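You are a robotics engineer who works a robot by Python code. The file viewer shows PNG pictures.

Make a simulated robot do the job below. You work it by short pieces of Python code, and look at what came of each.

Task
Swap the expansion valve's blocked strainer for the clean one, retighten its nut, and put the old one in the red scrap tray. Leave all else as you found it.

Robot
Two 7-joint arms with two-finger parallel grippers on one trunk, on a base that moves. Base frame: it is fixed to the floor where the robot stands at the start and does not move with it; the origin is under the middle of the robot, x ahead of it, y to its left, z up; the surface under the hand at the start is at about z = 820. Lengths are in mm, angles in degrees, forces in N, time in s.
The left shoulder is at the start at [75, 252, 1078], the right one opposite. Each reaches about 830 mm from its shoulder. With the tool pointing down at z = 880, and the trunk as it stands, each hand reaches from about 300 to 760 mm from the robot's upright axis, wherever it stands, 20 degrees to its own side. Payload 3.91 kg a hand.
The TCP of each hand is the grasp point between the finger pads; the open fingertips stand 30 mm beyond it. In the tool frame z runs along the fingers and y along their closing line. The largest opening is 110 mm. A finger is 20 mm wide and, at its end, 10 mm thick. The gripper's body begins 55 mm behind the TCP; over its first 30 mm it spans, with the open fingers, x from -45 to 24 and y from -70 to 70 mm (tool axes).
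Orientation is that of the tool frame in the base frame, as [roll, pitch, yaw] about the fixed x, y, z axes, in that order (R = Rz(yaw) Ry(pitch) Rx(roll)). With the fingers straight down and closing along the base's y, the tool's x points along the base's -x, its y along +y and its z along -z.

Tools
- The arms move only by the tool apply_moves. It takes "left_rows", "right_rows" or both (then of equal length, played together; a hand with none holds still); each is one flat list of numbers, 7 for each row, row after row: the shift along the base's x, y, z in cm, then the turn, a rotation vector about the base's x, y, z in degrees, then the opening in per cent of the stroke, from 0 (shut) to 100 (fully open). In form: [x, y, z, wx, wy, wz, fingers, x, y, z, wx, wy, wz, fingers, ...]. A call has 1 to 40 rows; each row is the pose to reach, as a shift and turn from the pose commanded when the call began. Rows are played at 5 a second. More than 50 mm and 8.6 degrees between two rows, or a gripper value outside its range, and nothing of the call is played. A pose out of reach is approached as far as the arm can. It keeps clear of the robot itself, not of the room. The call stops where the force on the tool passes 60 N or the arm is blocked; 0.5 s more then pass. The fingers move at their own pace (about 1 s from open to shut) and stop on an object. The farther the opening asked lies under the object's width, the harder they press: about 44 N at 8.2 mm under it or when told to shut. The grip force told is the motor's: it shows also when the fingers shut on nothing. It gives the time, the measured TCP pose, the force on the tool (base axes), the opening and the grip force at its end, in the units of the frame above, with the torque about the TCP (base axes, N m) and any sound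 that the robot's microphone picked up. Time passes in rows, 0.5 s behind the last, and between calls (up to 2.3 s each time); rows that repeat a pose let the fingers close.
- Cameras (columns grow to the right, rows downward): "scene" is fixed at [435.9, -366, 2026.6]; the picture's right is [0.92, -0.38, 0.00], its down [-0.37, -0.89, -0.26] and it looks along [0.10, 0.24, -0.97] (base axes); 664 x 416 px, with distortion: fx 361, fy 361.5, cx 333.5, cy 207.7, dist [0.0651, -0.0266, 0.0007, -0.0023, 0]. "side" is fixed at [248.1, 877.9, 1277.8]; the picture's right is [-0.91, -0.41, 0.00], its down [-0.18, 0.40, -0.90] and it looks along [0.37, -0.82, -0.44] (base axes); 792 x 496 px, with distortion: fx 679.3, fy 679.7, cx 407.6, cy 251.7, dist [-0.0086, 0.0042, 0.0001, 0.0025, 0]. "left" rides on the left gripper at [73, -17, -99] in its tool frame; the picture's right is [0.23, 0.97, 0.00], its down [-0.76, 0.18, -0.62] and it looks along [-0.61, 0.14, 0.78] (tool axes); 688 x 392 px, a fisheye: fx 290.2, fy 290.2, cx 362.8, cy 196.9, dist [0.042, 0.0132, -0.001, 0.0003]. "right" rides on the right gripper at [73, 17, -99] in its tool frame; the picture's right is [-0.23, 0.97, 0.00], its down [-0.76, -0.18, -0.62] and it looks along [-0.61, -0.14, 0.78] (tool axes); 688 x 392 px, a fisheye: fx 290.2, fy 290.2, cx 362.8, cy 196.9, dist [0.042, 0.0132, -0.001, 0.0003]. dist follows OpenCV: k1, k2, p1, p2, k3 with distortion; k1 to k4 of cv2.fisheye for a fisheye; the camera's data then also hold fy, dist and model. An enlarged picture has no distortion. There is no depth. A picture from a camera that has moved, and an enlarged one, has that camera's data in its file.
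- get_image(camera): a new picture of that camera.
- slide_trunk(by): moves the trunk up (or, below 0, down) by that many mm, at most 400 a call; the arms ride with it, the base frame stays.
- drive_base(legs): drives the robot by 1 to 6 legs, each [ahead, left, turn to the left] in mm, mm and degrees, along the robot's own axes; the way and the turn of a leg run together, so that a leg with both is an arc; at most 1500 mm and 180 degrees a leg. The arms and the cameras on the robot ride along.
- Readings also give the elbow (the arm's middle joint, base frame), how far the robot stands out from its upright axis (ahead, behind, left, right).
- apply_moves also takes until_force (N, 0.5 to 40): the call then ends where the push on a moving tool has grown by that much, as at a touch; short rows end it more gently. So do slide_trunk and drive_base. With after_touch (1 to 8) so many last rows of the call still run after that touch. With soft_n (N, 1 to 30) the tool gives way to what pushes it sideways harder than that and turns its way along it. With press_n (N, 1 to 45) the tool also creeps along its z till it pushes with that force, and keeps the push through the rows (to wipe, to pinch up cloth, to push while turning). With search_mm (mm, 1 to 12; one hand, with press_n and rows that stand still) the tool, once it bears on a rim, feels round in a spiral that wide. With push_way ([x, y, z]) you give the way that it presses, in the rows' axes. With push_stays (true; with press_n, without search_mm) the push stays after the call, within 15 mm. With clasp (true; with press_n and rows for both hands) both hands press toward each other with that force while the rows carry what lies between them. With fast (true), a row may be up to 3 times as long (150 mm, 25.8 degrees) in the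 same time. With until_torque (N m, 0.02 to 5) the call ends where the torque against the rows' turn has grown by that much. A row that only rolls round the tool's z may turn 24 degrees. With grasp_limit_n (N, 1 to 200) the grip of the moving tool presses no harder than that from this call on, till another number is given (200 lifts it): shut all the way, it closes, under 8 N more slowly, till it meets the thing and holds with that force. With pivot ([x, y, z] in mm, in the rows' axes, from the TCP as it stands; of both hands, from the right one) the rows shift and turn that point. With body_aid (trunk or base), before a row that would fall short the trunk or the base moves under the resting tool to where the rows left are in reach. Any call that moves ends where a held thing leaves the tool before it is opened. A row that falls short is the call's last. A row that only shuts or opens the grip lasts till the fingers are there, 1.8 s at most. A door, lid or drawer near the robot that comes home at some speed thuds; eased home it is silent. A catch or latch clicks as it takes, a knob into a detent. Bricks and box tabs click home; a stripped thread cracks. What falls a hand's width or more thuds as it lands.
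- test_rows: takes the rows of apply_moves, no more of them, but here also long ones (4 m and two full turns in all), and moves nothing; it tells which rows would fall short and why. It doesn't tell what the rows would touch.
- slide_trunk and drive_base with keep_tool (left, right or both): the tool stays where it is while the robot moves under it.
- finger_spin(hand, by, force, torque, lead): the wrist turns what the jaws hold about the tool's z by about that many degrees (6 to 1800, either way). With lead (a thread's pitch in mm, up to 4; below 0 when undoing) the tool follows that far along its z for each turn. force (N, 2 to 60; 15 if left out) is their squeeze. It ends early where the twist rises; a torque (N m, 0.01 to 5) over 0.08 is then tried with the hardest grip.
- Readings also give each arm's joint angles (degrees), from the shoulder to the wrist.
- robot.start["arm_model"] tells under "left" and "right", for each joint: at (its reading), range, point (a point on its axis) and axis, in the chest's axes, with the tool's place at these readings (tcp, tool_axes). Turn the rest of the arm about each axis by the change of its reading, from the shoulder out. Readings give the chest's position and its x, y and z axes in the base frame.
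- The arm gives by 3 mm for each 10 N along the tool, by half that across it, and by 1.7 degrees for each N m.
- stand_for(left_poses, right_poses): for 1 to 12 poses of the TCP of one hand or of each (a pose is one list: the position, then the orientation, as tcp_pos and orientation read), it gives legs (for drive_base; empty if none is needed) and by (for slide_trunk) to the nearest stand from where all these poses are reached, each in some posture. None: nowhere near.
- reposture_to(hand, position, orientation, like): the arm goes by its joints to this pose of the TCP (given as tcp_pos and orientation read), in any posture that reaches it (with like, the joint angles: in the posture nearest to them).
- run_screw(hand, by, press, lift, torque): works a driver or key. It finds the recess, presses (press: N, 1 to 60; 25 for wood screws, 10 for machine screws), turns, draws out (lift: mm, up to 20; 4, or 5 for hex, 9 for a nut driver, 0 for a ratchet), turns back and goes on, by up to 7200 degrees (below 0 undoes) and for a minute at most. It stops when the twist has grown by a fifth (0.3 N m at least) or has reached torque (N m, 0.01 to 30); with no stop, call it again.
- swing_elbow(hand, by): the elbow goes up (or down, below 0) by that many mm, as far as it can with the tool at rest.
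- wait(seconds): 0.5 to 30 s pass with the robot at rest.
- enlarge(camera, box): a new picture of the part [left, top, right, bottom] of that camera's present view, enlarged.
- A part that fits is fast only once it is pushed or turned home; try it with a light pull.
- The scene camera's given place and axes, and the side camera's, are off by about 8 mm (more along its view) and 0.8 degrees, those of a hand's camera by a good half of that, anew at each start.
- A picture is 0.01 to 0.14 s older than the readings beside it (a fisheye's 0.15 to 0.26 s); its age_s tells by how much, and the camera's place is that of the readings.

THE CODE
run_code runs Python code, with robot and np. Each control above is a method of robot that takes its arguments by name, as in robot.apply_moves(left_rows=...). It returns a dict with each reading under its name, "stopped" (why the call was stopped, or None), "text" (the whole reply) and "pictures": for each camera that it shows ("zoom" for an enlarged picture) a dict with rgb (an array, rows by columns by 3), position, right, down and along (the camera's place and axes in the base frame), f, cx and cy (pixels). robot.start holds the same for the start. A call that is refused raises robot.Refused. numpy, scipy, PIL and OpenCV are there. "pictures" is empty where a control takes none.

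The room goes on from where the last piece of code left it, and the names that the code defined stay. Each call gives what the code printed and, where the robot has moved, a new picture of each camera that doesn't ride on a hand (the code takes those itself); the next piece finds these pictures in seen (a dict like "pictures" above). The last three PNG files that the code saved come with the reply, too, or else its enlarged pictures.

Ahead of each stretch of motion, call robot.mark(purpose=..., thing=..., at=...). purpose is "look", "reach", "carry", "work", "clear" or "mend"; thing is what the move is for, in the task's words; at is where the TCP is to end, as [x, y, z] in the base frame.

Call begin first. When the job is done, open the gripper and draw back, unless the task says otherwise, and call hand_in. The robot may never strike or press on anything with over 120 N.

Request:
begin()

```text
The code runs in /workdir/runs/start0.
clock: 0.0
left_tcp_pos: [424.5, 79.4, 1149.6]
left_orientation: [180.0, 0.0, 179.9]
left_wrist_force: [0.6, -0.4, 0.6]
left_moment: [0.02, 0.01, 0.0]
left_grip_width: 109.9
left_finger_force: 0.0
left_joint angles: [149.4, 23.6, -78.7, 96.6, 119.6, -107.8, 80.4]
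left_elbow: [349.5, 358.9, 1232.9]
right_tcp_pos: [412.1, -289.7, 1148.3]
right_orientation: [-179.9, 0.0, -180.0]
right_wrist_force: [0.4, -0.9, -0.5]
right_moment: [0.03, 0.0, 0.0]
right_grip_width: 110.2
right_finger_force: 0.1
right_joint angles: [15.1, 134.7, 40.9, 107.5, 135.7, -91.2, 40.8]
right_elbow: [164.1, -477.2, 1310.0]
trunk travel left (down, up): [-341.0, 173.0]
robot x, y, heading: [0.8, 1.6, 0.1]
stands out: [470.0, 308.0, 425.0, 556.0]
chest position: [58.0, 0.2, 1087.9]
chest axes: [[0.8545, 0.0, -0.5194], [0.0, 1.0, 0.0], [0.5194, 0.0, 0.8545]]
at 0 s; pictures: scene, side
```

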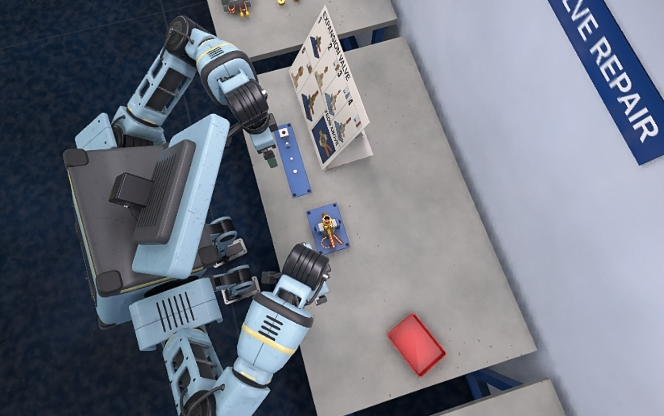

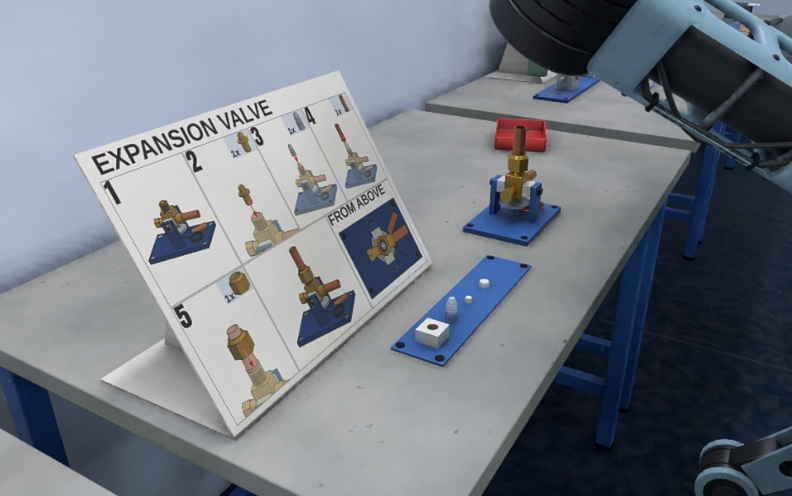

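```python
from PIL import Image
import cv2
def save(p,name):
    Image.fromarray(np.asarray(p['rgb']).astype(np.uint8)).save(name)
def zoom(cam,box,name):
    r=robot.enlarge(camera=cam,box=box)
    p=r['pictures']['zoom']; save(p,name); 
    return p
z1=zoom('side',[80,70,440,300],'a.png')
z2=zoom('side',[140,200,440,440],'b.png')
z3=zoom('side',[440,110,590,260],'c.png')
print({k:(v if k!='rgb' else v.shape) for k,v in z3.items()})
print(robot.start.keys())
print(robot.start['arm_model'])
```

```text
{'position': array([ 248.1,  877.9, 1277.8]), 'right': array([-0.912 , -0.4103,  0.    ]), 'down': array([-0.1813,  0.4029, -0.8971]), 'along': array([ 0.3681, -0.8181, -0.4418]), 'f': 2257.0, 'cx': 39.5, 'cy': 470.5, 'age_s': 0.118, 'rgb': (498, 792, 3)}
dict_keys(['stopped', 'text', 'clock', 'left_tcp_pos', 'left_orientation', 'left_wrist_force', 'left_moment', 'left_grip_width', 'left_finger_force', 'left_joint angles', 'left_elbow', 'right_tcp_pos', 'right_orientation', 'right_wrist_force', 'right_moment', 'right_grip_width', 'right_finger_force', 'right_joint angles', 'right_elbow', 'trunk travel left (down, up)', 'robot x, y, heading', 'stands out', 'chest position', 'chest axes', 'pictures', 'arm_model'])
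{'left': {'at': [149.39, 23.55, -78.66, 96.58, 119.58, -107.82, 80.41], 'range': [[-66.0, 170.0], [-23.0, 147.0], [-147.0, 147.0], [2.0, 144.0], [-164.0, 164.0], [-115.0, 115.0], [-172.0, 172.0]], 'point': [[20.0, 182.0, 0.0], [20.0, 252.0, 0.0], [66.6, 291.9, 78.8], [176.3, 358.0, 275.7], [188.0, 274.6, 334.5], [183.1, 78.5, 406.4], [211.7, 78.5, 359.4]], 'axis': [[0.0, -1.0, 0.0], [-0.8606, 0.0, 0.5092], [-0.4668, -0.3996, -0.7889], [0.8839, -0.1802, -0.4317], [0.0233, 0.9387, -0.344], [-0.8426, -0.1667, -0.5121], [-0.5193, 0.0, 0.8546]], 'slides': [False, False, False, False, False, False, False], 'tcp': [281.8, 78.5, 244.0], 'tool_axes': [[-0.8546, -0.0001, -0.5193], [-0.0001, 1.0, 0.0], [0.5193, 0.0, -0.8546]]}, 'right': {'at': [15.1, 134.72, 40.88, 107.49, 135.65, -91.22, 40.76], 'range': [[-66.0, 170.0], [-23.0, 147.0], [-147.0, 147.0], [2.0, 144.0], [-164.0, 164.0], [-115.0, 115.0], [-172.0, 172.0]], 'point': [[20.0, -182.0, 0.0], [20.0, -252.0, 0.0], [1.7, -322.9, 67.8], [-22.7, -474.7, 245.5], [40.0, -426.7, 311.2], [172.8, -290.3, 397.3], [201.4, -290.3, 350.3]], 'axis': [[0.0, -1.0, 0.0], [-0.9655, 0.0, -0.2605], [-0.1833, -0.7105, 0.6794], [-0.7719, 0.532, 0.3482], [0.6357, 0.6528, 0.4119], [0.5576, -0.7574, 0.3397], [0.52, -0.0002, -0.8541]], 'slides': [False, False, False, False, False, False, False], 'tcp': [271.6, -290.3, 235.0], 'tool_axes': [[-0.8541, 0.0, -0.52], [0.0001, 1.0, -0.0002], [0.52, -0.0002, -0.8541]]}}
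at 0 s; pictures: a.png, b.png, c.png
```

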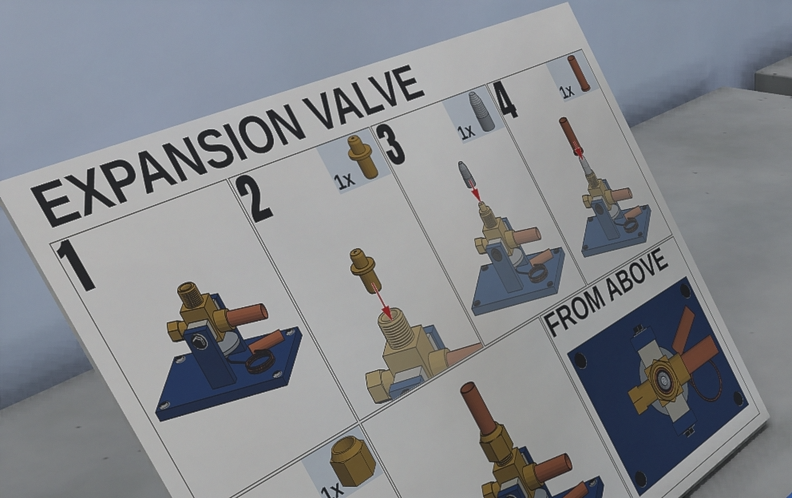

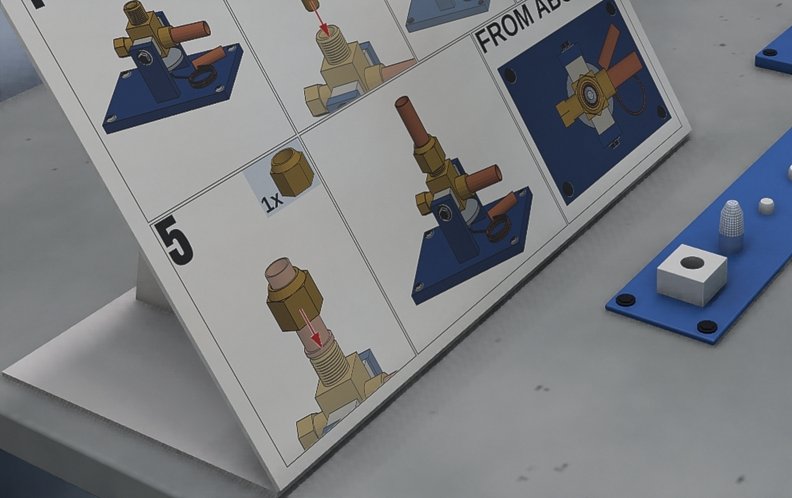

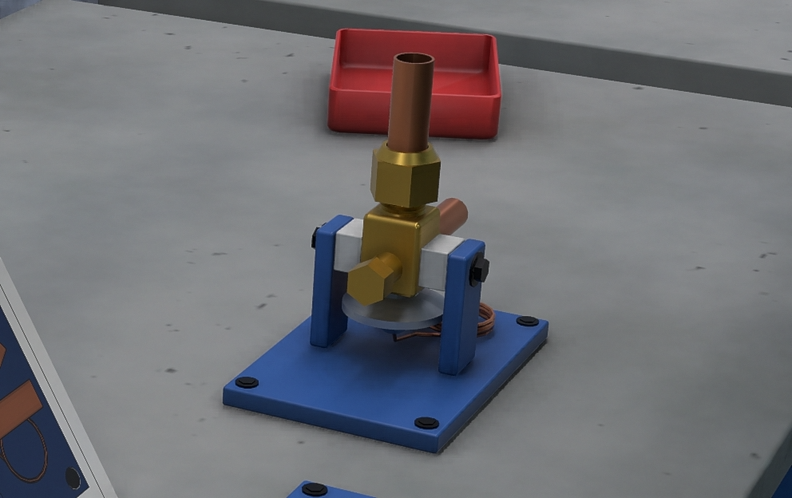

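```python
z4=zoom('side',[385,250,545,370],'a.png')
z5=zoom('scene',[260,115,370,205],'b.png')
z6=zoom('scene',[275,190,385,260],'c.png')
for z in (z4,z5,z6): print({k:(v if k!='rgb' else v.shape) for k,v in z.items()})
```

```text
{'position': array([ 248.1,  877.9, 1277.8]), 'right': array([-0.912 , -0.4103,  0.    ]), 'down': array([-0.1813,  0.4029, -0.8971]), 'along': array([ 0.3681, -0.8181, -0.4418]), 'f': 2822.5, 'cx': 157.9, 'cy': 6.8, 'age_s': 0.118, 'rgb': (498, 792, 3)}
{'position': array([ 435.9, -366. , 2026.6]), 'right': array([ 0.9235, -0.3837,  0.    ]), 'down': array([-0.3708, -0.8924, -0.257 ]), 'along': array([ 0.0986,  0.2374, -0.9664]), 'f': 1673.6, 'cx': 417.1, 'cy': 427.3, 'age_s': 0.135, 'rgb': (415, 664, 3)}
{'position': array([ 435.9, -366. , 2026.6]), 'right': array([ 0.9235, -0.3837,  0.    ]), 'down': array([-0.3708, -0.8924, -0.257 ]), 'along': array([ 0.0986,  0.2374, -0.9664]), 'f': 2146.0, 'cx': 352.3, 'cy': 104.8, 'age_s': 0.135, 'rgb': (415, 664, 3)}
at 0 s; pictures: a.png, b.png, c.png
```

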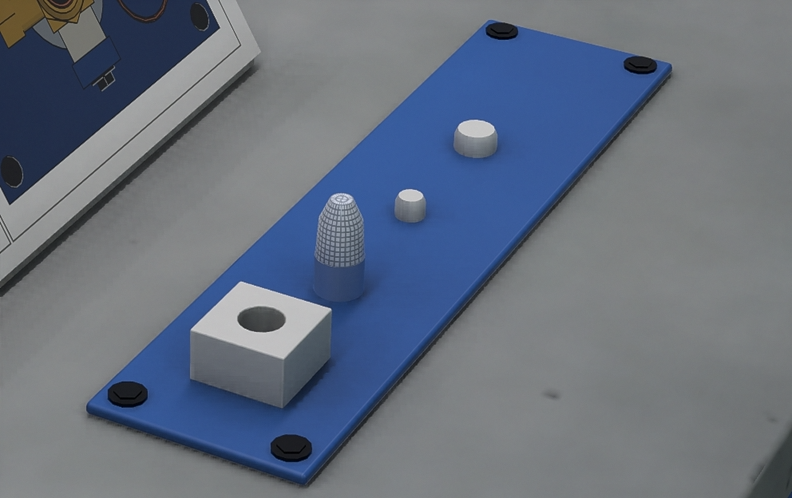

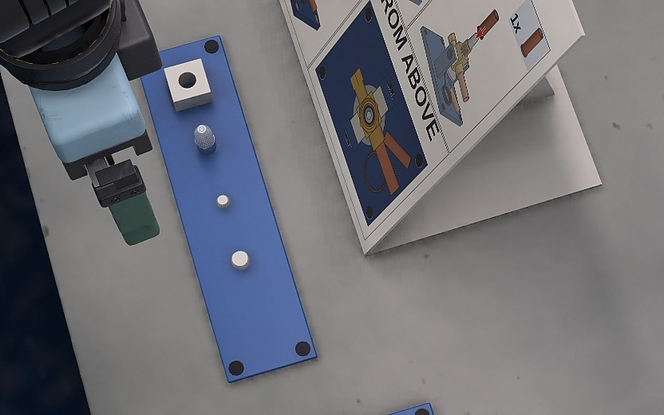

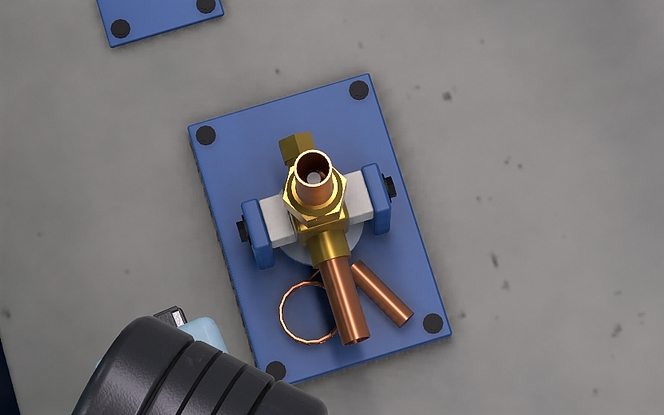

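```python
zoom('side',[265,85,400,215],'a.png')
zoom('side',[200,120,300,260],'b.png')
zoom('side',[190,265,310,420],'c.png')
```

```text
at 0 s; pictures: a.png, b.png, c.png
```

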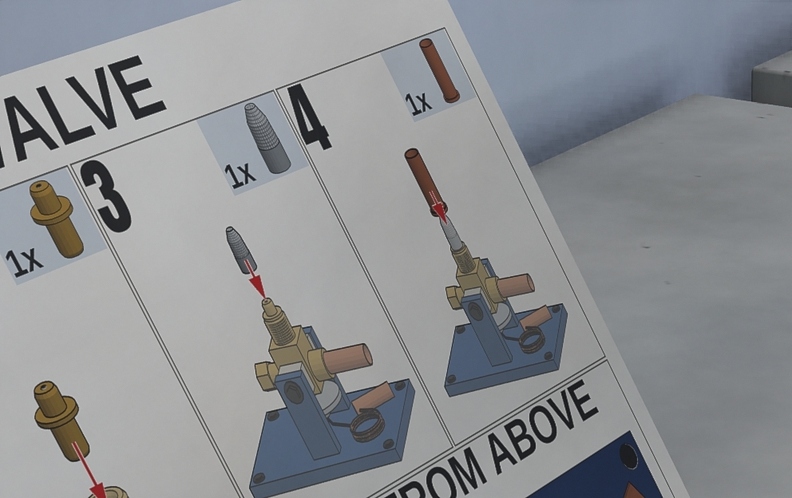

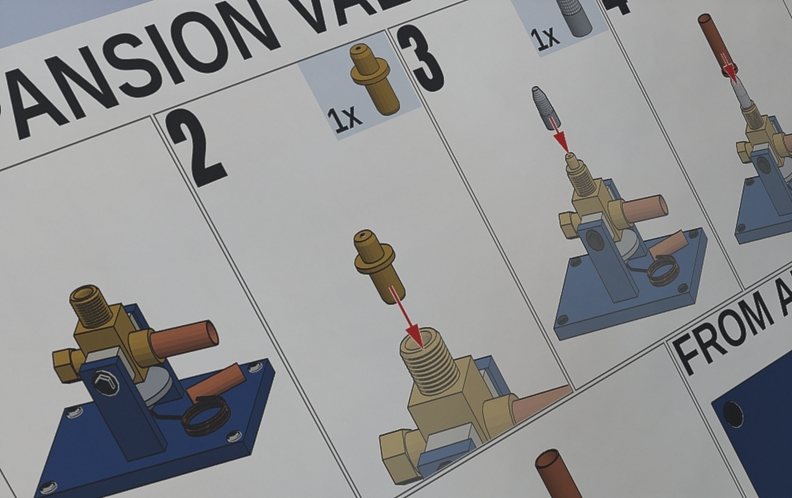

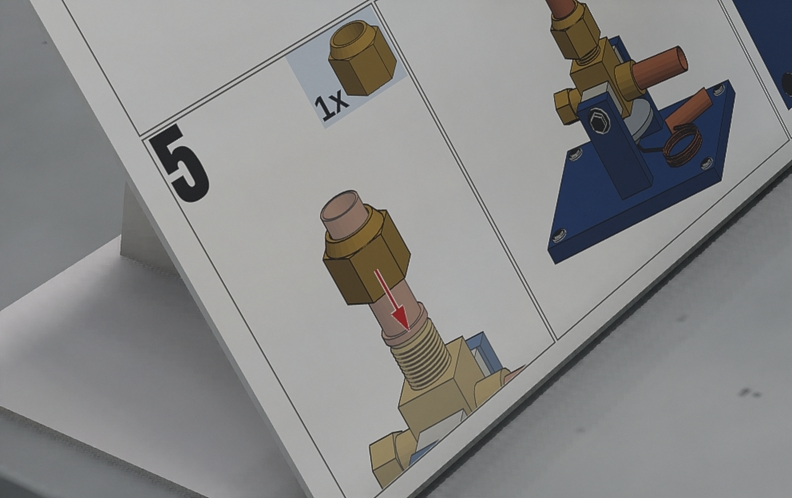

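```python
def img(cam,name=None):
    p=robot.get_image(camera=cam)['pictures'][cam]
    if name: save(p,name)
    return p
L0=img('left','a.png'); R0=img('right','b.png')
for z in (L0,R0): print({k:(v if k!='rgb' else v.shape) for k,v in z.items()})
```

```text
{'position': array([ 352.5,   61.8, 1249.9]), 'right': array([-2.264e-01,  9.740e-01, -3.000e-04]), 'down': array([0.7614, 0.1772, 0.6237]), 'along': array([ 0.6075,  0.1409, -0.7817]), 'f': 290.2, 'cx': 362.8, 'cy': 196.9, 'fy': 290.2, 'dist': array([ 0.042 ,  0.0132, -0.001 ,  0.0003]), 'model': 'fisheye', 'age_s': 0.219, 'rgb': (392, 688, 3)}
{'position': array([ 338.2, -273.3, 1246.6]), 'right': array([ 0.2286,  0.9735, -0.001 ]), 'down': array([ 0.7603, -0.178 ,  0.6247]), 'along': array([ 0.608 , -0.1436, -0.7809]), 'f': 290.2, 'cx': 362.8, 'cy': 196.9, 'fy': 290.2, 'dist': array([ 0.042 ,  0.0132, -0.001 ,  0.0003]), 'model': 'fisheye', 'age_s': 0.189, 'rgb': (392, 688, 3)}
at 0 s; pictures: a.png, b.png
```

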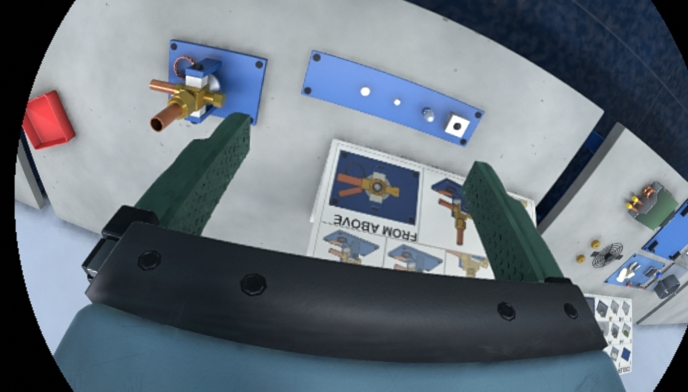

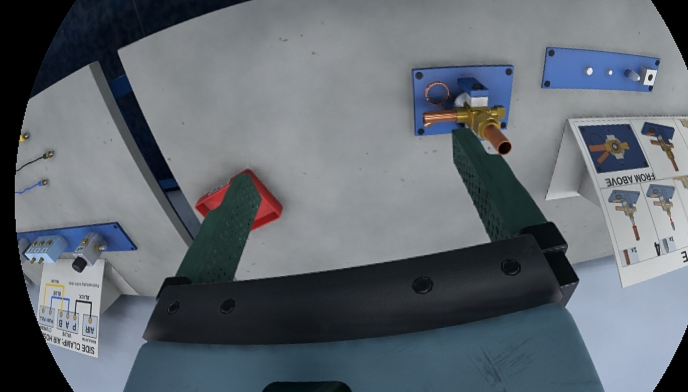

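```python
zl1=zoom('left',[140,30,290,140],'a.png')
zl2=zoom('left',[295,40,495,155],'b.png')
zr1=zoom('right',[400,55,540,160],'c.png')
for z in (zl1,zl2,zr1): print({k:(v if k!='rgb' else v.shape) for k,v in z.items()})
```

```text
{'position': array([ 352.5,   61.8, 1249.9]), 'right': array([-2.264e-01,  9.740e-01, -3.000e-04]), 'down': array([0.7614, 0.1772, 0.6237]), 'along': array([ 0.6075,  0.1409, -0.7817]), 'f': 872.0, 'cx': 913.4, 'cy': 774.1, 'age_s': 0.219, 'rgb': (688, 688, 3)}
{'position': array([ 352.5,   61.8, 1249.9]), 'right': array([-2.264e-01,  9.740e-01, -3.000e-04]), 'down': array([0.7614, 0.1772, 0.6237]), 'along': array([ 0.6075,  0.1409, -0.7817]), 'f': 867.6, 'cx': 225.5, 'cy': 681.5, 'age_s': 0.219, 'rgb': (688, 688, 3)}
{'position': array([ 338.2, -273.3, 1246.6]), 'right': array([ 0.2286,  0.9735, -0.001 ]), 'down': array([ 0.7603, -0.178 ,  0.6247]), 'along': array([ 0.608 , -0.1436, -0.7809]), 'f': 1122.4, 'cx': -145.6, 'cy': 749.6, 'age_s': 0.189, 'rgb': (688, 688, 3)}
at 0 s; pictures: a.png, b.png, c.png
```

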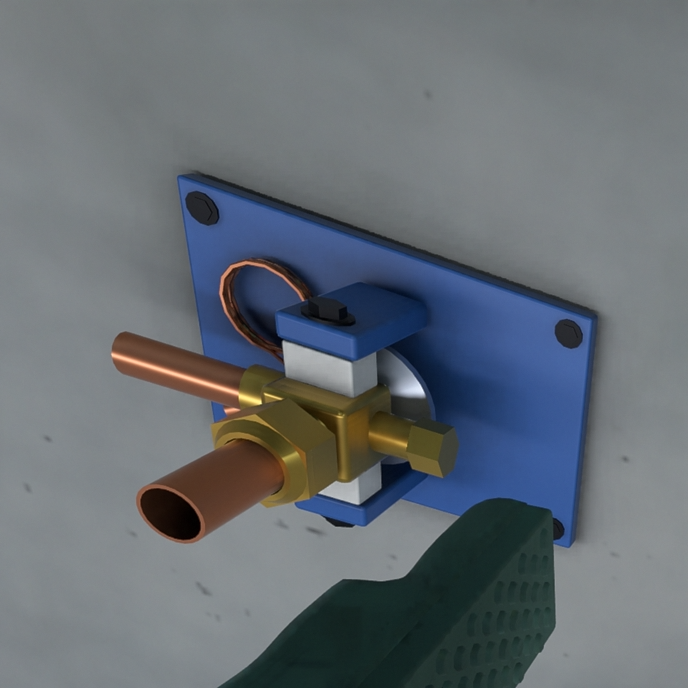

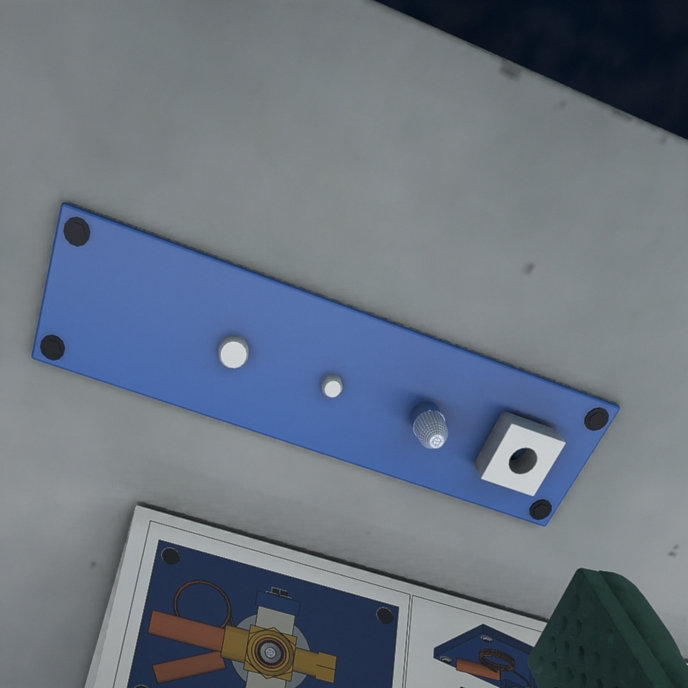

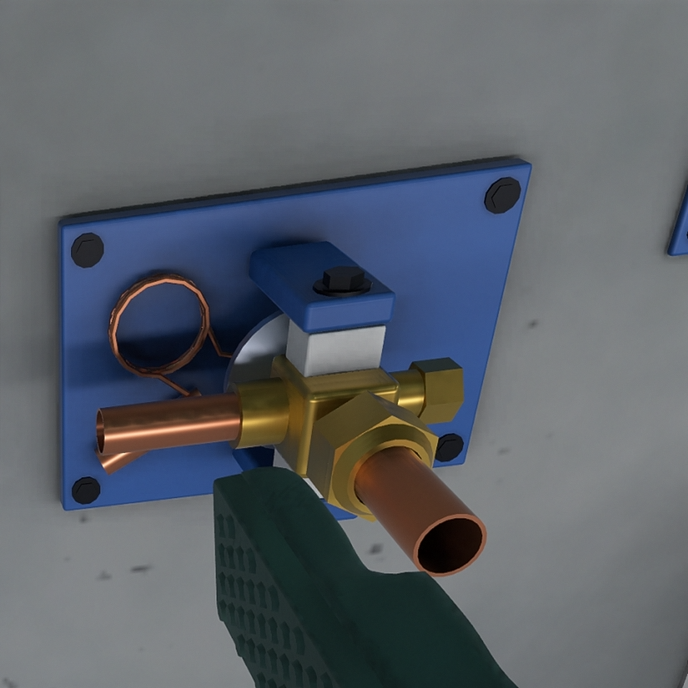

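```python
zr2=zoom('right',[535,30,670,110],'a.png')
zs3=zoom('scene',[370,300,470,390],'b.png')
zr3=zoom('right',[180,150,300,250],'c.png')
for z in (zr2,zs3,zr3): print({k:(v if k!='rgb' else v.shape) for k,v in z.items()})
```

```text
{'position': array([ 338.2, -273.3, 1246.6]), 'right': array([ 0.2286,  0.9735, -0.001 ]), 'down': array([ 0.7603, -0.178 ,  0.6247]), 'along': array([ 0.608 , -0.1436, -0.7809]), 'f': 382.1, 'cx': -131.4, 'cy': 819.1, 'age_s': 0.189, 'rgb': (688, 688, 3)}
{'position': array([ 435.9, -366. , 2026.6]), 'right': array([ 0.9235, -0.3837,  0.    ]), 'down': array([-0.3708, -0.8924, -0.257 ]), 'along': array([ 0.0986,  0.2374, -0.9664]), 'f': 1699.1, 'cx': -71.4, 'cy': -428.9, 'age_s': 0.135, 'rgb': (415, 664, 3)}
{'position': array([ 338.2, -273.3, 1246.6]), 'right': array([ 0.2286,  0.9735, -0.001 ]), 'down': array([ 0.7603, -0.178 ,  0.6247]), 'along': array([ 0.608 , -0.1436, -0.7809]), 'f': 1374.9, 'cx': 989.5, 'cy': 326.7, 'age_s': 0.189, 'rgb': (688, 688, 3)}
at 0 s; pictures: a.png, b.png, c.png
```

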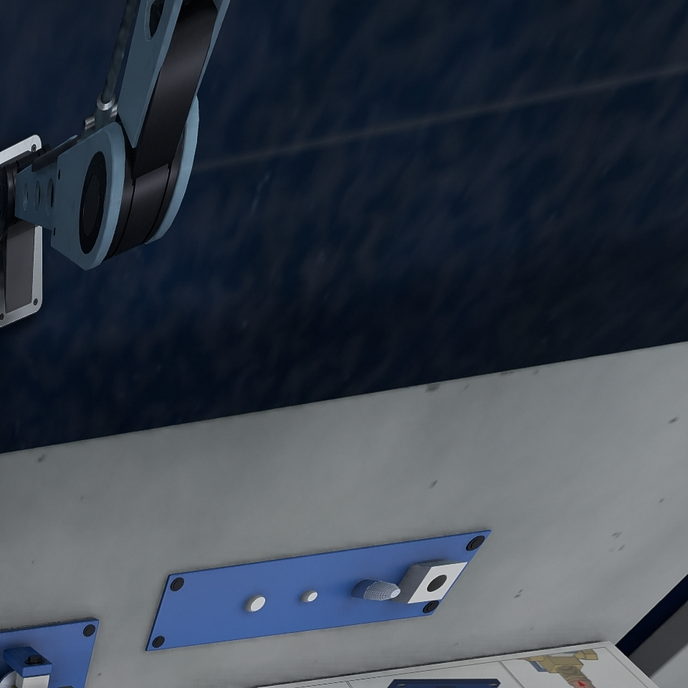

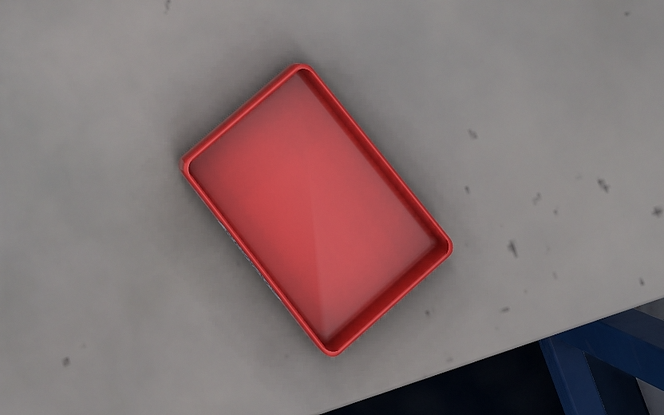

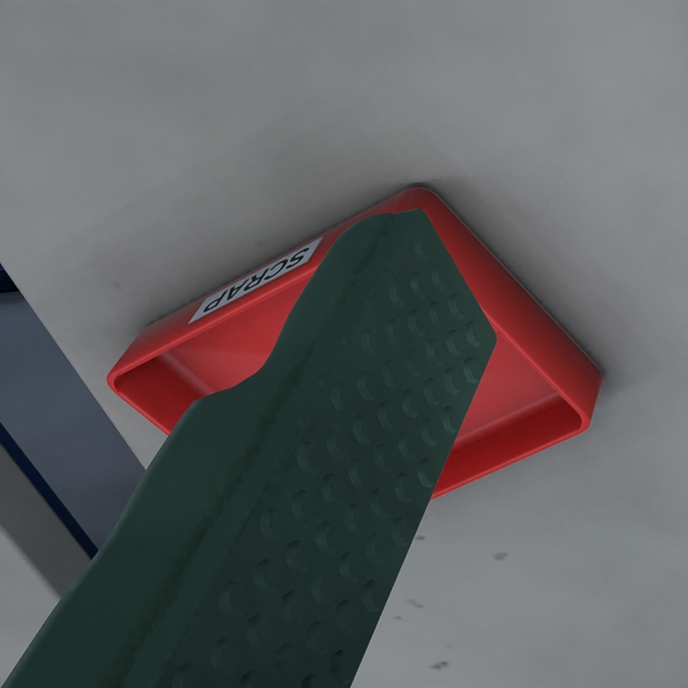

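```python
from scipy.optimize import least_squares
from scipy.spatial.transform import Rotation as Rot
def camR(p): return np.array([p['right'],p['down'],p['along']]).T
def proj(p,X,d=np.zeros(6)):
    R=Rot.from_rotvec(np.radians(d[3:])).as_matrix()@camR(p)
    q=(np.asarray(X,float)-p['position']-d[:3])@R
    return np.stack([p['cx']+p['f']*q[...,0]/q[...,2],p['cy']+p['f']*q[...,1]/q[...,2]],-1)
obs=[]
def add(cam,p,**k):
    for n,uv in k.items(): obs.append((cam,p,n,np.array(uv,float)))
add('side',z3,V1=(426,422),V2=(247,382),V3=(528,321),T=(414,58.5))
add('scene',z6,V1=(205,135),V2=(358.5,90),V4=(433,323),T=(313,168))
add('left',zl1,V1=(568.5,333),V3=(202,208),T=(171,513))
add('right',zr1,V1=(502.5,195),V3=(87.5,249.5),V4=(85.5,490),V2=(449,447),T=(450.5,545))
add('side',z4,S1=(291,446),S2=(127,393),S3=(640,64),S4=(502,30),PN=(476,129),PT=(410.5,195.5),ST=(341.5,198.5),B=(261,319))
add('scene',z5,S2=(211,46),S3=(236,368),S4=(303,348.5),PN=(240,259),PT=(223,200.5),ST=(202,129),B=(187,80))
add('left',zl2,S1=(596,419),S2=(540.5,509.5),S3=(77,231.5),S4=(52.5,347.5),PN=(233.5,354),PT=(332.5,387.5),ST=(436.5,441),B=(523,460.5))
add('right',zr2,S1=(476,543),S3=(177,583.5),S4=(158.5,641.5),PN=(257.5,604),PT=(311.5,596.5),ST=(396,591),B=(437,583))
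names=sorted({o[2] for o in obs}); cams=['side','scene','left','right']
sig={'side':[6,6,6,.5,.5,.5],'scene':[6,6,9,.5,.5,.5],'left':[3,3,3,.3,.3,.3],'right':[3,3,3,.3,.3,.3]}
def unpack(x):
    return {c:x[6*i:6*i+6] for i,c in enumerate(cams)},{n:x[24+3*i:27+3*i] for i,n in enumerate(names)}
def res(x):
    D,P=unpack(x); r=[]
    for c,p,n,uv in obs: r+=list((proj(p,P[n],D[c])-uv)/0.7)
    for c in cams: r+=list(D[c]/sig[c])
    for g in (['V1','V2','V3','V4'],['S1','S2','S3','S4']):
        zs=np.array([P[n][2] for n in g]); r+=list((zs-zs.mean())/0.1)
    return np.array(r)
x0=np.r_[np.zeros(24),np.tile([500,0,830.],len(names))]
s=least_squares(res,x0); D,P=unpack(s.x)
np.set_printoptions(precision=2,suppress=True,linewidth=150)
print(s.cost); 
for c in cams: print(c,D[c])
C=np.linalg.inv(s.jac.T@s.jac); sd=np.sqrt(np.diag(C))
for i,n in enumerate(names): print(n,P[n],sd[24+3*i:27+3*i])
print(np.abs(s.fun[:2*len(obs)]).max()*0.7)
```

```text
22.112597490042283
side [-1.38 -0.74  1.28  0.1  -0.   -0.04]
scene [-3.15 -8.33  4.89 -0.07 -0.08 -0.19]
left [ 5.3  -1.67 -5.09 -0.08  0.26 -0.11]
right [-4.17  3.94  4.23  0.9   0.02  0.48]
B [499.81 242.73 842.3 ] [2.46 2.53 3.07]
PN [484.85  92.88 832.3 ] [2.36 2.18 3.11]
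PT [489.83 142.55 832.16] [2.39 2.27 3.11]
S1 [477.   275.93 826.51] [2.47 2.63 3.13]
S2 [528.86 271.09 826.53] [2.56 2.62 3.13]
S3 [450.8   14.86 826.54] [2.3  2.09 3.13]
S4 [502.7    9.58 826.56] [2.39 2.12 3.13]
ST [494.65 192.79 856.68] [2.4  2.39 3.01]
T [ 511.21 -141.1   982.43] [2.28 2.11 2.58]
V1 [472.89 -65.92 832.98] [2.33 2.09 3.13]
V2 [564.49 -74.82 833.  ] [2.54 2.16 3.13]
V3 [ 458.64 -207.27  832.99] [2.37 2.31 3.13]
V4 [ 550.32 -216.6   832.98] [2.59 2.38 3.13]
1.5268760008033269
at 0 s; pictures: none, as the robot has not moved
```

```python
zn=zoom('side',[480,118,560,200],'a.png')
zn2=zoom('scene',[305,205,350,240],'b.png')
zn3=zoom('right',[462,100,522,160],'c.png')
for z in (zn,zn2,zn3): print({k:(v if k!='rgb' else v.shape) for k,v in z.items()})
```

```text
{'position': array([ 248.1,  877.9, 1277.8]), 'right': array([-0.91, -0.41,  0.  ]), 'down': array([-0.18,  0.4 , -0.9 ]), 'along': array([ 0.37, -0.82, -0.44]), 'f': 4129.2, 'cx': -286.4, 'cy': 812.2, 'age_s': 0.118, 'rgb': (498, 792, 3)}
{'position': array([ 435.9, -366. , 2026.6]), 'right': array([ 0.92, -0.38,  0.  ]), 'down': array([-0.37, -0.89, -0.26]), 'along': array([ 0.1 ,  0.24, -0.97]), 'f': 4292.1, 'cx': 402.9, 'cy': 31.9, 'age_s': 0.135, 'rgb': (415, 664, 3)}
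{'position': array([ 338.2, -273.3, 1246.6]), 'right': array([ 0.23,  0.97, -0.  ]), 'down': array([ 0.76, -0.18,  0.62]), 'along': array([ 0.61, -0.14, -0.78]), 'f': 2566.5, 'cx': -912.3, 'cy': 1000.3, 'age_s': 0.189, 'rgb': (688, 688, 3)}
at 0 s; pictures: a.png, b.png, c.png
```

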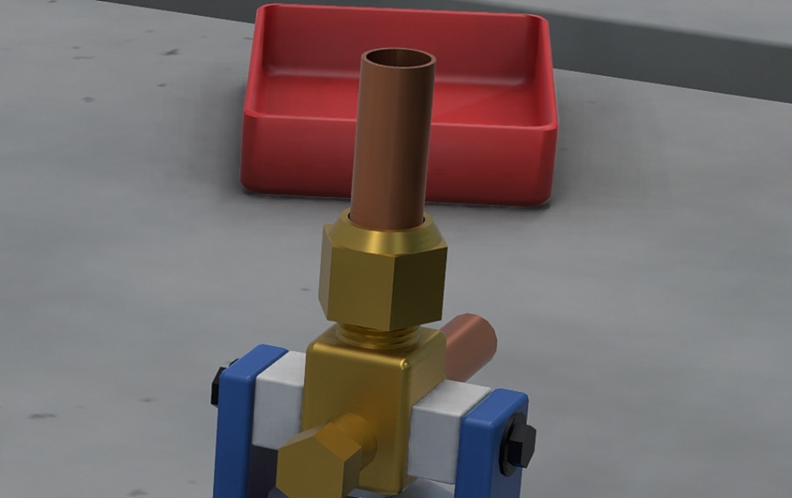

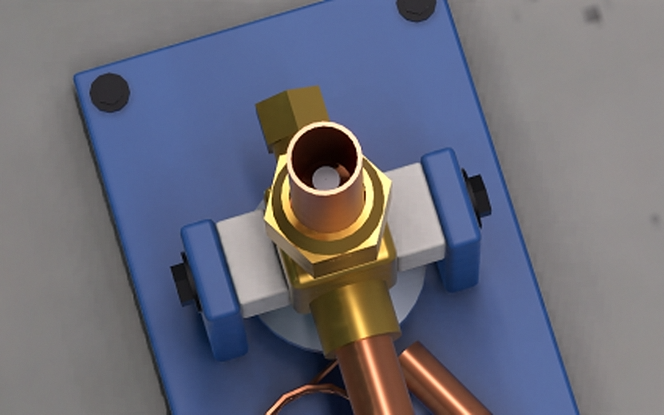

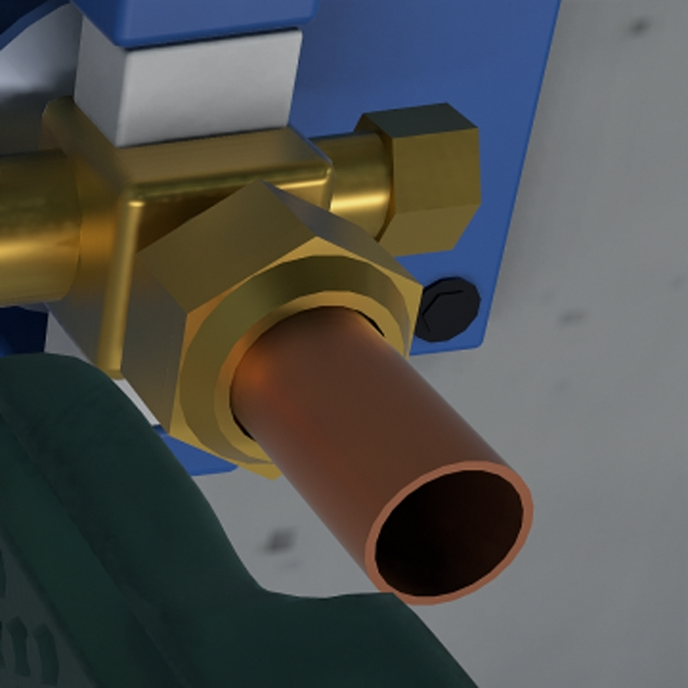

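```python
def ray(p,uv,d=np.zeros(6)):
    R=Rot.from_rotvec(np.radians(d[3:])).as_matrix()@camR(p)
    v=R@np.array([(uv[0]-p['cx'])/p['f'],(uv[1]-p['cy'])/p['f'],1]); return p['position']+d[:3],v/np.linalg.norm(v)
def onz(p,uv,z,d=np.zeros(6)):
    o,v=ray(p,uv,d); return o+v*(z-o[2])/v[2]
# hexagon: corner k at angle a0+60k
hx=[(zn,'side',(394,257),2,1),(zn,'side',(390,331),2,0),(zn,'side',(331,249),1,1),(zn,'side',(327,321),1,0),(zn,'side',(447,246),3,1),(zn,'side',(442,319),3,0),
(zn2,'scene',(392,182),0,1),(zn2,'scene',(377,243),5,1),(zn2,'scene',(314,263),4,1),(zn2,'scene',(265,219),3,1),
(zn3,'right',(317,237),3,1),(zn3,'right',(261,181),3,0),(zn3,'right',(187,312),4,1),(zn3,'right',(422,286),2,1),(zn3,'right',(168,432),5,1),(zn3,'right',(139,252),4,0)]
def rh(x):
    r=[]
    for p,c,uv,k,t in hx:
        a=np.radians(x[2]+60*k); X=[x[0]+x[3]*np.cos(a),x[1]+x[3]*np.sin(a),x[4+t]]
        r+=list(proj(p,X,D[c])-uv)
    return r
sh=least_squares(rh,[511,-141,-5,17,915,935]); print(sh.x,'AF',sh.x[3]*3**.5,np.round(sh.fun,1))
print('tube OD',np.linalg.norm(onz(zn2,(287,158),982.4,D['scene'])-onz(zn2,(363,158),982.4,D['scene'])))
tr=[onz(zs3,uv,850,D['scene']) for uv in [(301,60),(456,247),(332,360),(178,164)]]
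print(np.array(tr),np.mean(tr,0))
print([onz(zn,uv,820,D['side']) for uv in [(243,192),(549,205)]],[onz(zn,uv,845,D['side']) for uv in [(243,114),(557,127)]])
def width(p,u1,u2,X,c):
    q=(X-p['position'])@camR(p); return (u2-u1)/p['f']*q[2]/np.sqrt(1+(q[0]/q[2])**2)
print('strainer',width(z4,314,365,P['ST']-[0,0,25],'side'),'tubepeg',width(z4,394.5,426,P['PT'],'side'),'nutpeg',width(z4,454,498,P['PN'],'side'),'tube',width(zn,361,437,P['T'],'side'))
# card corners
for n,(a,b) in {'topR':((339,71),(370,121)),'botR':((431,266),(322,170)),'topL':((75,153),(326,6))}.items():
    pass
```

```text
[ 511.6  -141.18   -6.09   17.2   914.67  934.32] AF 29.798669513681567 [-0.4  1.1 -1.8 -0.8  0.7 -1.6 -0.3 -2.  -0.8  1.5 -1.6  0.2 -0.3  0.1 -0.6  1.7 -0.8  0.2  0.5 -0.1 -0.2 -1.3 -1.2 -2.1  1.3  0.4 -0.  -0.1  1.2
  0.7 -1.   1.2]
tube OD 19.07019870312644
[[ 654.85 -494.02  850.  ]
 [ 696.63 -638.44  850.  ]
 [ 592.14 -668.08  850.  ]
 [ 551.24 -521.96  850.  ]] [ 623.71 -580.63  850.  ]
[array([ 660.  , -507.52,  820.  ]), array([ 555.72, -537.61,  820.  ])] [array([ 665.27, -519.49,  845.  ]), array([ 558.12, -549.89,  845.  ])]
strainer 15.295176102744678 tubepeg 9.862942017626983 nutpeg 14.344484292265866 tube 19.258463723001082
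at 0 s; pictures: none, as the robot has not moved
```

```python
fl1=zoom('left',[195,100,275,180],'a.png')
fl2=zoom('left',[440,145,520,225],'b.png')
def toolR(o): return Rot.from_euler('xyz',o,degrees=True).as_matrix()
st=robot.start
for p,sy in ((fl1,-1),(fl2,1)):
    for sx in (1,-1):
        X=np.array(st['left_tcp_pos'])+toolR(st['left_orientation'])@np.array([10*sx,55*sy,30])
        print(sy,sx,proj(p,X),proj(p,X,D['left']))
```

```text
-1 1 [562.23 184.41] [568.85 154.74]
-1 -1 [562.21 435.98] [568.44 421.68]
1 1 [225.04 142.91] [308.09 128.8 ]
1 -1 [105.9  363.18] [177.92 360.87]
at 0 s; pictures: a.png, b.png
```

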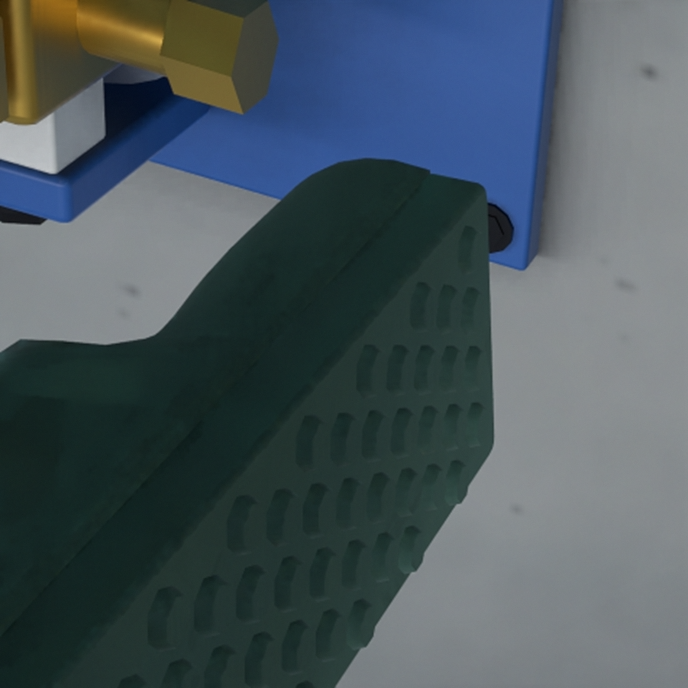

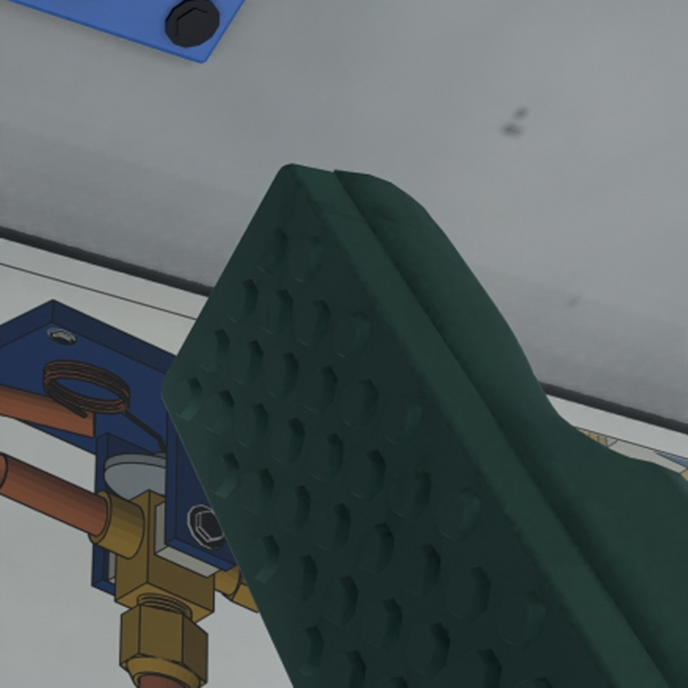

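```python
fr1=zoom('right',[205,155,285,235],'a.png')
fr2=zoom('right',[430,115,510,195],'b.png')
for p,sy in ((fr1,-1),(fr2,1)):
    for sx in (1,-1):
        X=np.array(st['right_tcp_pos'])+toolR(st['right_orientation'])@np.array([10*sx,55*sy,30])
        print(sy,sx,proj(p,X),proj(p,X,D['right']))
```

```text
-1 1 [489.81  92.82] [440.75 129.69]
-1 -1 [608.45 312.49] [557.09 339.92]
1 1 [328.02  74.12] [204.62 130.1 ]
1 -1 [325.34 343.81] [209.55 382.85]
at 0 s; pictures: a.png, b.png
```

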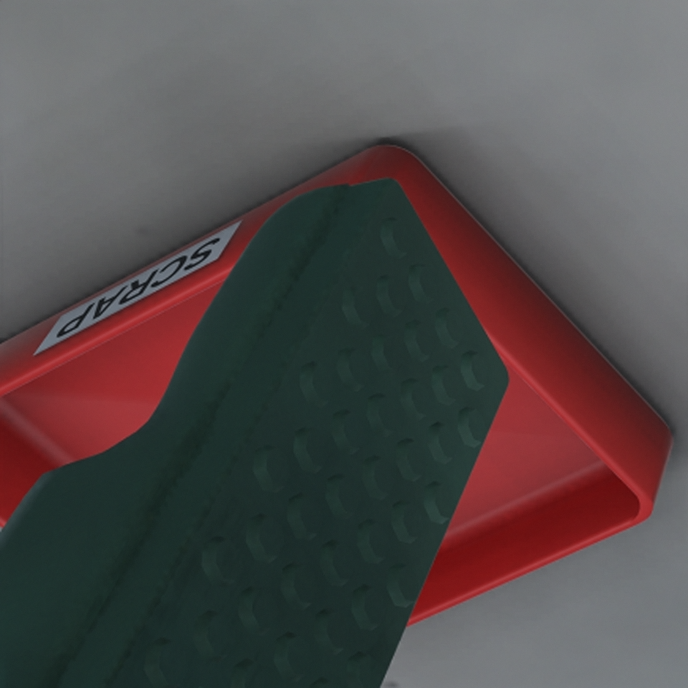

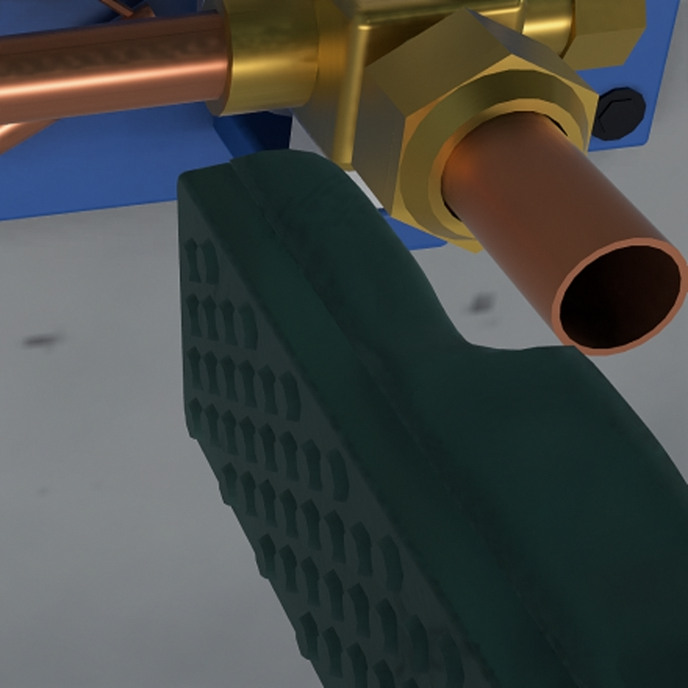

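```python
NOM={'left':(np.array([73,-17,-99.]),None),'right':(np.array([73,17,-99.]),None)}
CT={}
for h,p in (('left',L0),('right',R0)):
    Rt=toolR(st[h+'_orientation']); CT[h]=((p['position']-np.array(st[h+'_tcp_pos']))@Rt, Rt.T@camR(p)); print(h,CT[h][0])
def toolpose(c,p):
    Rt=camR(p)@np.linalg.inv(CT[c][1]); return p['position']-Rt@CT[c][0],Rt
def dworld(c,p,d):
    if c in CT:
        t,Rt=toolpose(c,p); return np.r_[Rt@d[:3],Rt@d[3:]]
    return d
fobs=[('left',fl1,1,-1,110,(487,184)),('left',fl1,-1,-1,110,(494,442)),('left',fl2,1,1,110,(287,162)),('left',fl2,-1,1,110,(161,392)),
('right',fr1,1,-1,110,(396,177)),('right',fr1,-1,-1,110,(510,377)),('right',fr2,1,1,110,(178,172)),('right',fr2,-1,1,110,(185,425))]
sig={'side':[6,8,6,.5,.5,.5],'scene':[6,6,10,.5,.5,.5],'left':[4,4,4,.45,.45,.45],'right':[4,4,4,.45,.45,.45]}
def solve(verbose=True):
    global names,D,P,FG
    names=sorted({o[2] for o in obs})
    def res(x):
        D,P=unpack(x); w,dy,zt=x[-3:]; r=[]
        for c,p,n,uv in obs: r+=list((proj(p,P[n],dworld(c,p,D[c]))-uv)/max(0.7,p['f']*(0.0007 if c in CT else 0.0003)))
        for c,p,sx,sy,op,uv in fobs:
            t,Rt=toolpose(c,p); r+=list((proj(p,t+Rt@np.array([sx*w,sy*(op/2+dy),zt]),dworld(c,p,D[c]))-uv)/(p['f']*0.0015))
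        for c in cams: r+=list(D[c]/sig[c])
        for g in (['V1','V2','V3','V4'],['S1','S2','S3','S4']):
            zs=np.array([P[n][2] for n in g]); r+=list((zs-zs.mean())/0.1)
        r+=[(w-10)/.5,dy/.7,(zt-30)/1]
        return np.array(r)
    x0=np.r_[np.zeros(24),np.concatenate([P.get(n,np.array([510,-141,900.])) for n in names]),10,0,30]
    s=least_squares(res,x0); D,P=unpack(s.x); FG=s.x[-3:]
    sd=np.sqrt(np.diag(np.linalg.inv(s.jac.T@s.jac)))
    if verbose:
        print(s.cost,FG)
        for i,c in enumerate(cams): print(c,D[c],sd[6*i:6*i+6])
        for i,n in enumerate(names): print(n,P[n],sd[24+3*i:27+3*i])
        print('finger res',s.fun[2*len(obs):2*len(obs)+2*len(fobs)])
        e=np.abs(s.fun[:2*len(obs)]).reshape(-1,2).max(1); print([(obs[i][0],obs[i][2],round(e[i],1)) for i in np.argsort(-e)[:5]])
    return s
s=solve()
def pj(c,p,X): return proj(p,X,dworld(c,p,D[c]))
def oz(c,p,uv,z): return onz(p,uv,z,dworld(c,p,D[c]))
def rh(x):
    r=[]
    for p,c,uv,k,t in hx:
        a=np.radians(x[2]+60*k); X=[x[0]+x[3]*np.cos(a),x[1]+x[3]*np.sin(a),x[4+t]]
        r+=list(pj(c,p,X)-uv)
    return r
sh=least_squares(rh,[511,-141,-5,17,915,935]); print(sh.x)
```

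```text
left [  71.97  -17.73 -100.3 ]
right [ 73.9   16.23 -98.33]
23.067782872862452 [ 9.69  0.5  29.56]
side [-1.94  2.27 -1.01  0.15  0.08 -0.04] [2.36 3.38 2.91 0.12 0.16 0.1 ]
scene [-3.01 -3.87  2.78 -0.16 -0.02 -0.22] [3.38 2.5  3.11 0.14 0.18 0.1 ]
left [-4.98  1.84  8.96  0.15  0.34  0.18] [0.76 0.41 1.44 0.12 0.18 0.09]
right [ 5.05  7.32 -1.9  -0.78  0.12 -0.42] [0.88 0.35 1.49 0.06 0.16 0.08]
B [498.94 245.36 838.47] [1.33 1.23 2.15]
PN [483.86  95.65 828.51] [1.27 0.79 2.16]
PT [488.85 145.29 828.34] [1.29 0.93 2.17]
S1 [476.14 278.5  822.65] [1.34 1.35 2.17]
S2 [528.   273.69 822.66] [1.42 1.37 2.16]
S3 [449.76  17.68 822.68] [1.22 0.61 2.16]
S4 [501.69  12.38 822.68] [1.3  0.65 2.16]
ST [493.73 195.47 852.91] [1.28 1.05 2.11]
T [ 510.35 -138.13  978.68] [1.07 0.37 1.8 ]
V1 [471.82 -63.11 829.02] [1.22 0.49 2.13]
V2 [563.53 -72.16 829.02] [1.38 0.57 2.14]
V3 [ 457.5  -204.66  829.01] [1.22 0.44 2.14]
V4 [ 549.34 -214.11  829.01] [1.4  0.45 2.14]
finger res [ 0.38 -1.51  0.29  0.58 -0.11  0.66 -0.53  0.1  -0.62 -0.08  0.33  0.57  0.14  1.29  0.23 -1.53]
[('right', 'ST', np.float64(2.3)), ('right', 'T', np.float64(1.1)), ('left', 'T', np.float64(1.0)), ('side', 'V1', np.float64(0.8)), ('scene', 'V1', np.float64(0.8))]
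[ 510.71 -138.32   -6.07   17.23  910.84  930.59]
at 0 s; pictures: none, as the robot has not moved
```

```python
LT=np.array(st['left_tcp_pos']); RT=np.array(st['right_tcp_pos'])
def row(p0,p,yaw,op): return list((np.array(p)-p0)/10)+[0,0,yaw,op]
for yaw in (-6,-66):
    r=robot.test_rows(left_rows=row(LT,[510.5,-138.3,1030],yaw,50)+row(LT,[510.5,-138.3,943],yaw,50)); print(yaw,r['text'])
for yaw in (0,45,84):
    r=robot.test_rows(left_rows=row(LT,[400,380,1120],0,50)*7,right_rows=row(RT,RT,0,100)+row(RT,[510.5,-138.3,1030],yaw,50)+row(RT,[510.5,-138.3,960],yaw,50)+row(RT,[494,195,1000],yaw,50)+row(RT,[494,195,858],yaw,50)+row(RT,[510.5,-138.3,1030],yaw,50)+row(RT,[623,-578,865],0,50)); print(yaw,r['text'])
print(r.keys())
# card outline
def tri(views):
    A=np.zeros((3,3));b=np.zeros(3)
    for c,p,uv in views:
        o,v=ray(p,uv,dworld(c,p,D[c])); M=np.eye(3)-np.outer(v,v); A+=M;b+=M@o
    return np.linalg.solve(A,b)
print('card top',tri([('side',z1,(569,3)),('scene',z5,(584,34))]),'bottom',oz('scene',z5,(365,255),820), oz('side',z2,(279,494),820))
```

```text
-6 left hand would fall short: row 1, 2 (row 1: the arm would meet the robot's body; short by 36.0 mm and 1.0 degrees; another posture of the arm reaches the last pose; with body_aid the robot looks for a place from which the rows are in reach)
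-66 left hand would fall short: row 1, 2 (row 1: the arm would meet the robot's body; short by 32.0 mm and 8.0 degrees; another posture of the arm reaches the last pose; with body_aid the robot looks for a place from which the rows are in reach)
0 right hand would fall short: row 2, 4, 5, 6 (row 2: joint 2 at its end (1 is at the shoulder); short by 6.0 mm and 0.0 degrees; another posture of the arm reaches the last pose; with body_aid the robot looks for a place from which the rows are in reach)
45 right hand would fall short: row 2, 4, 5, 6 (row 2: joint 2 at its end (1 is at the shoulder); short by 7.0 mm and 1.0 degrees; another posture of the arm reaches the last pose; with body_aid the robot looks for a place from which the rows are in reach)
84 right hand would fall short: row 2, 4, 5, 6 (row 2: joint 2 at its end (1 is at the shoulder); short by 10.0 mm and 4.0 degrees; another posture of the arm reaches the last pose; with body_aid the robot looks for a place from which the rows are in reach)
dict_keys(['stopped', 'text', 'right hand would fall short', 'pictures'])
card top [ 723.07   51.6  1084.3 ] bottom [573.77  64.72 820.  ] [610.79 483.41 820.  ]
at 0 s; pictures: scene, side
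```

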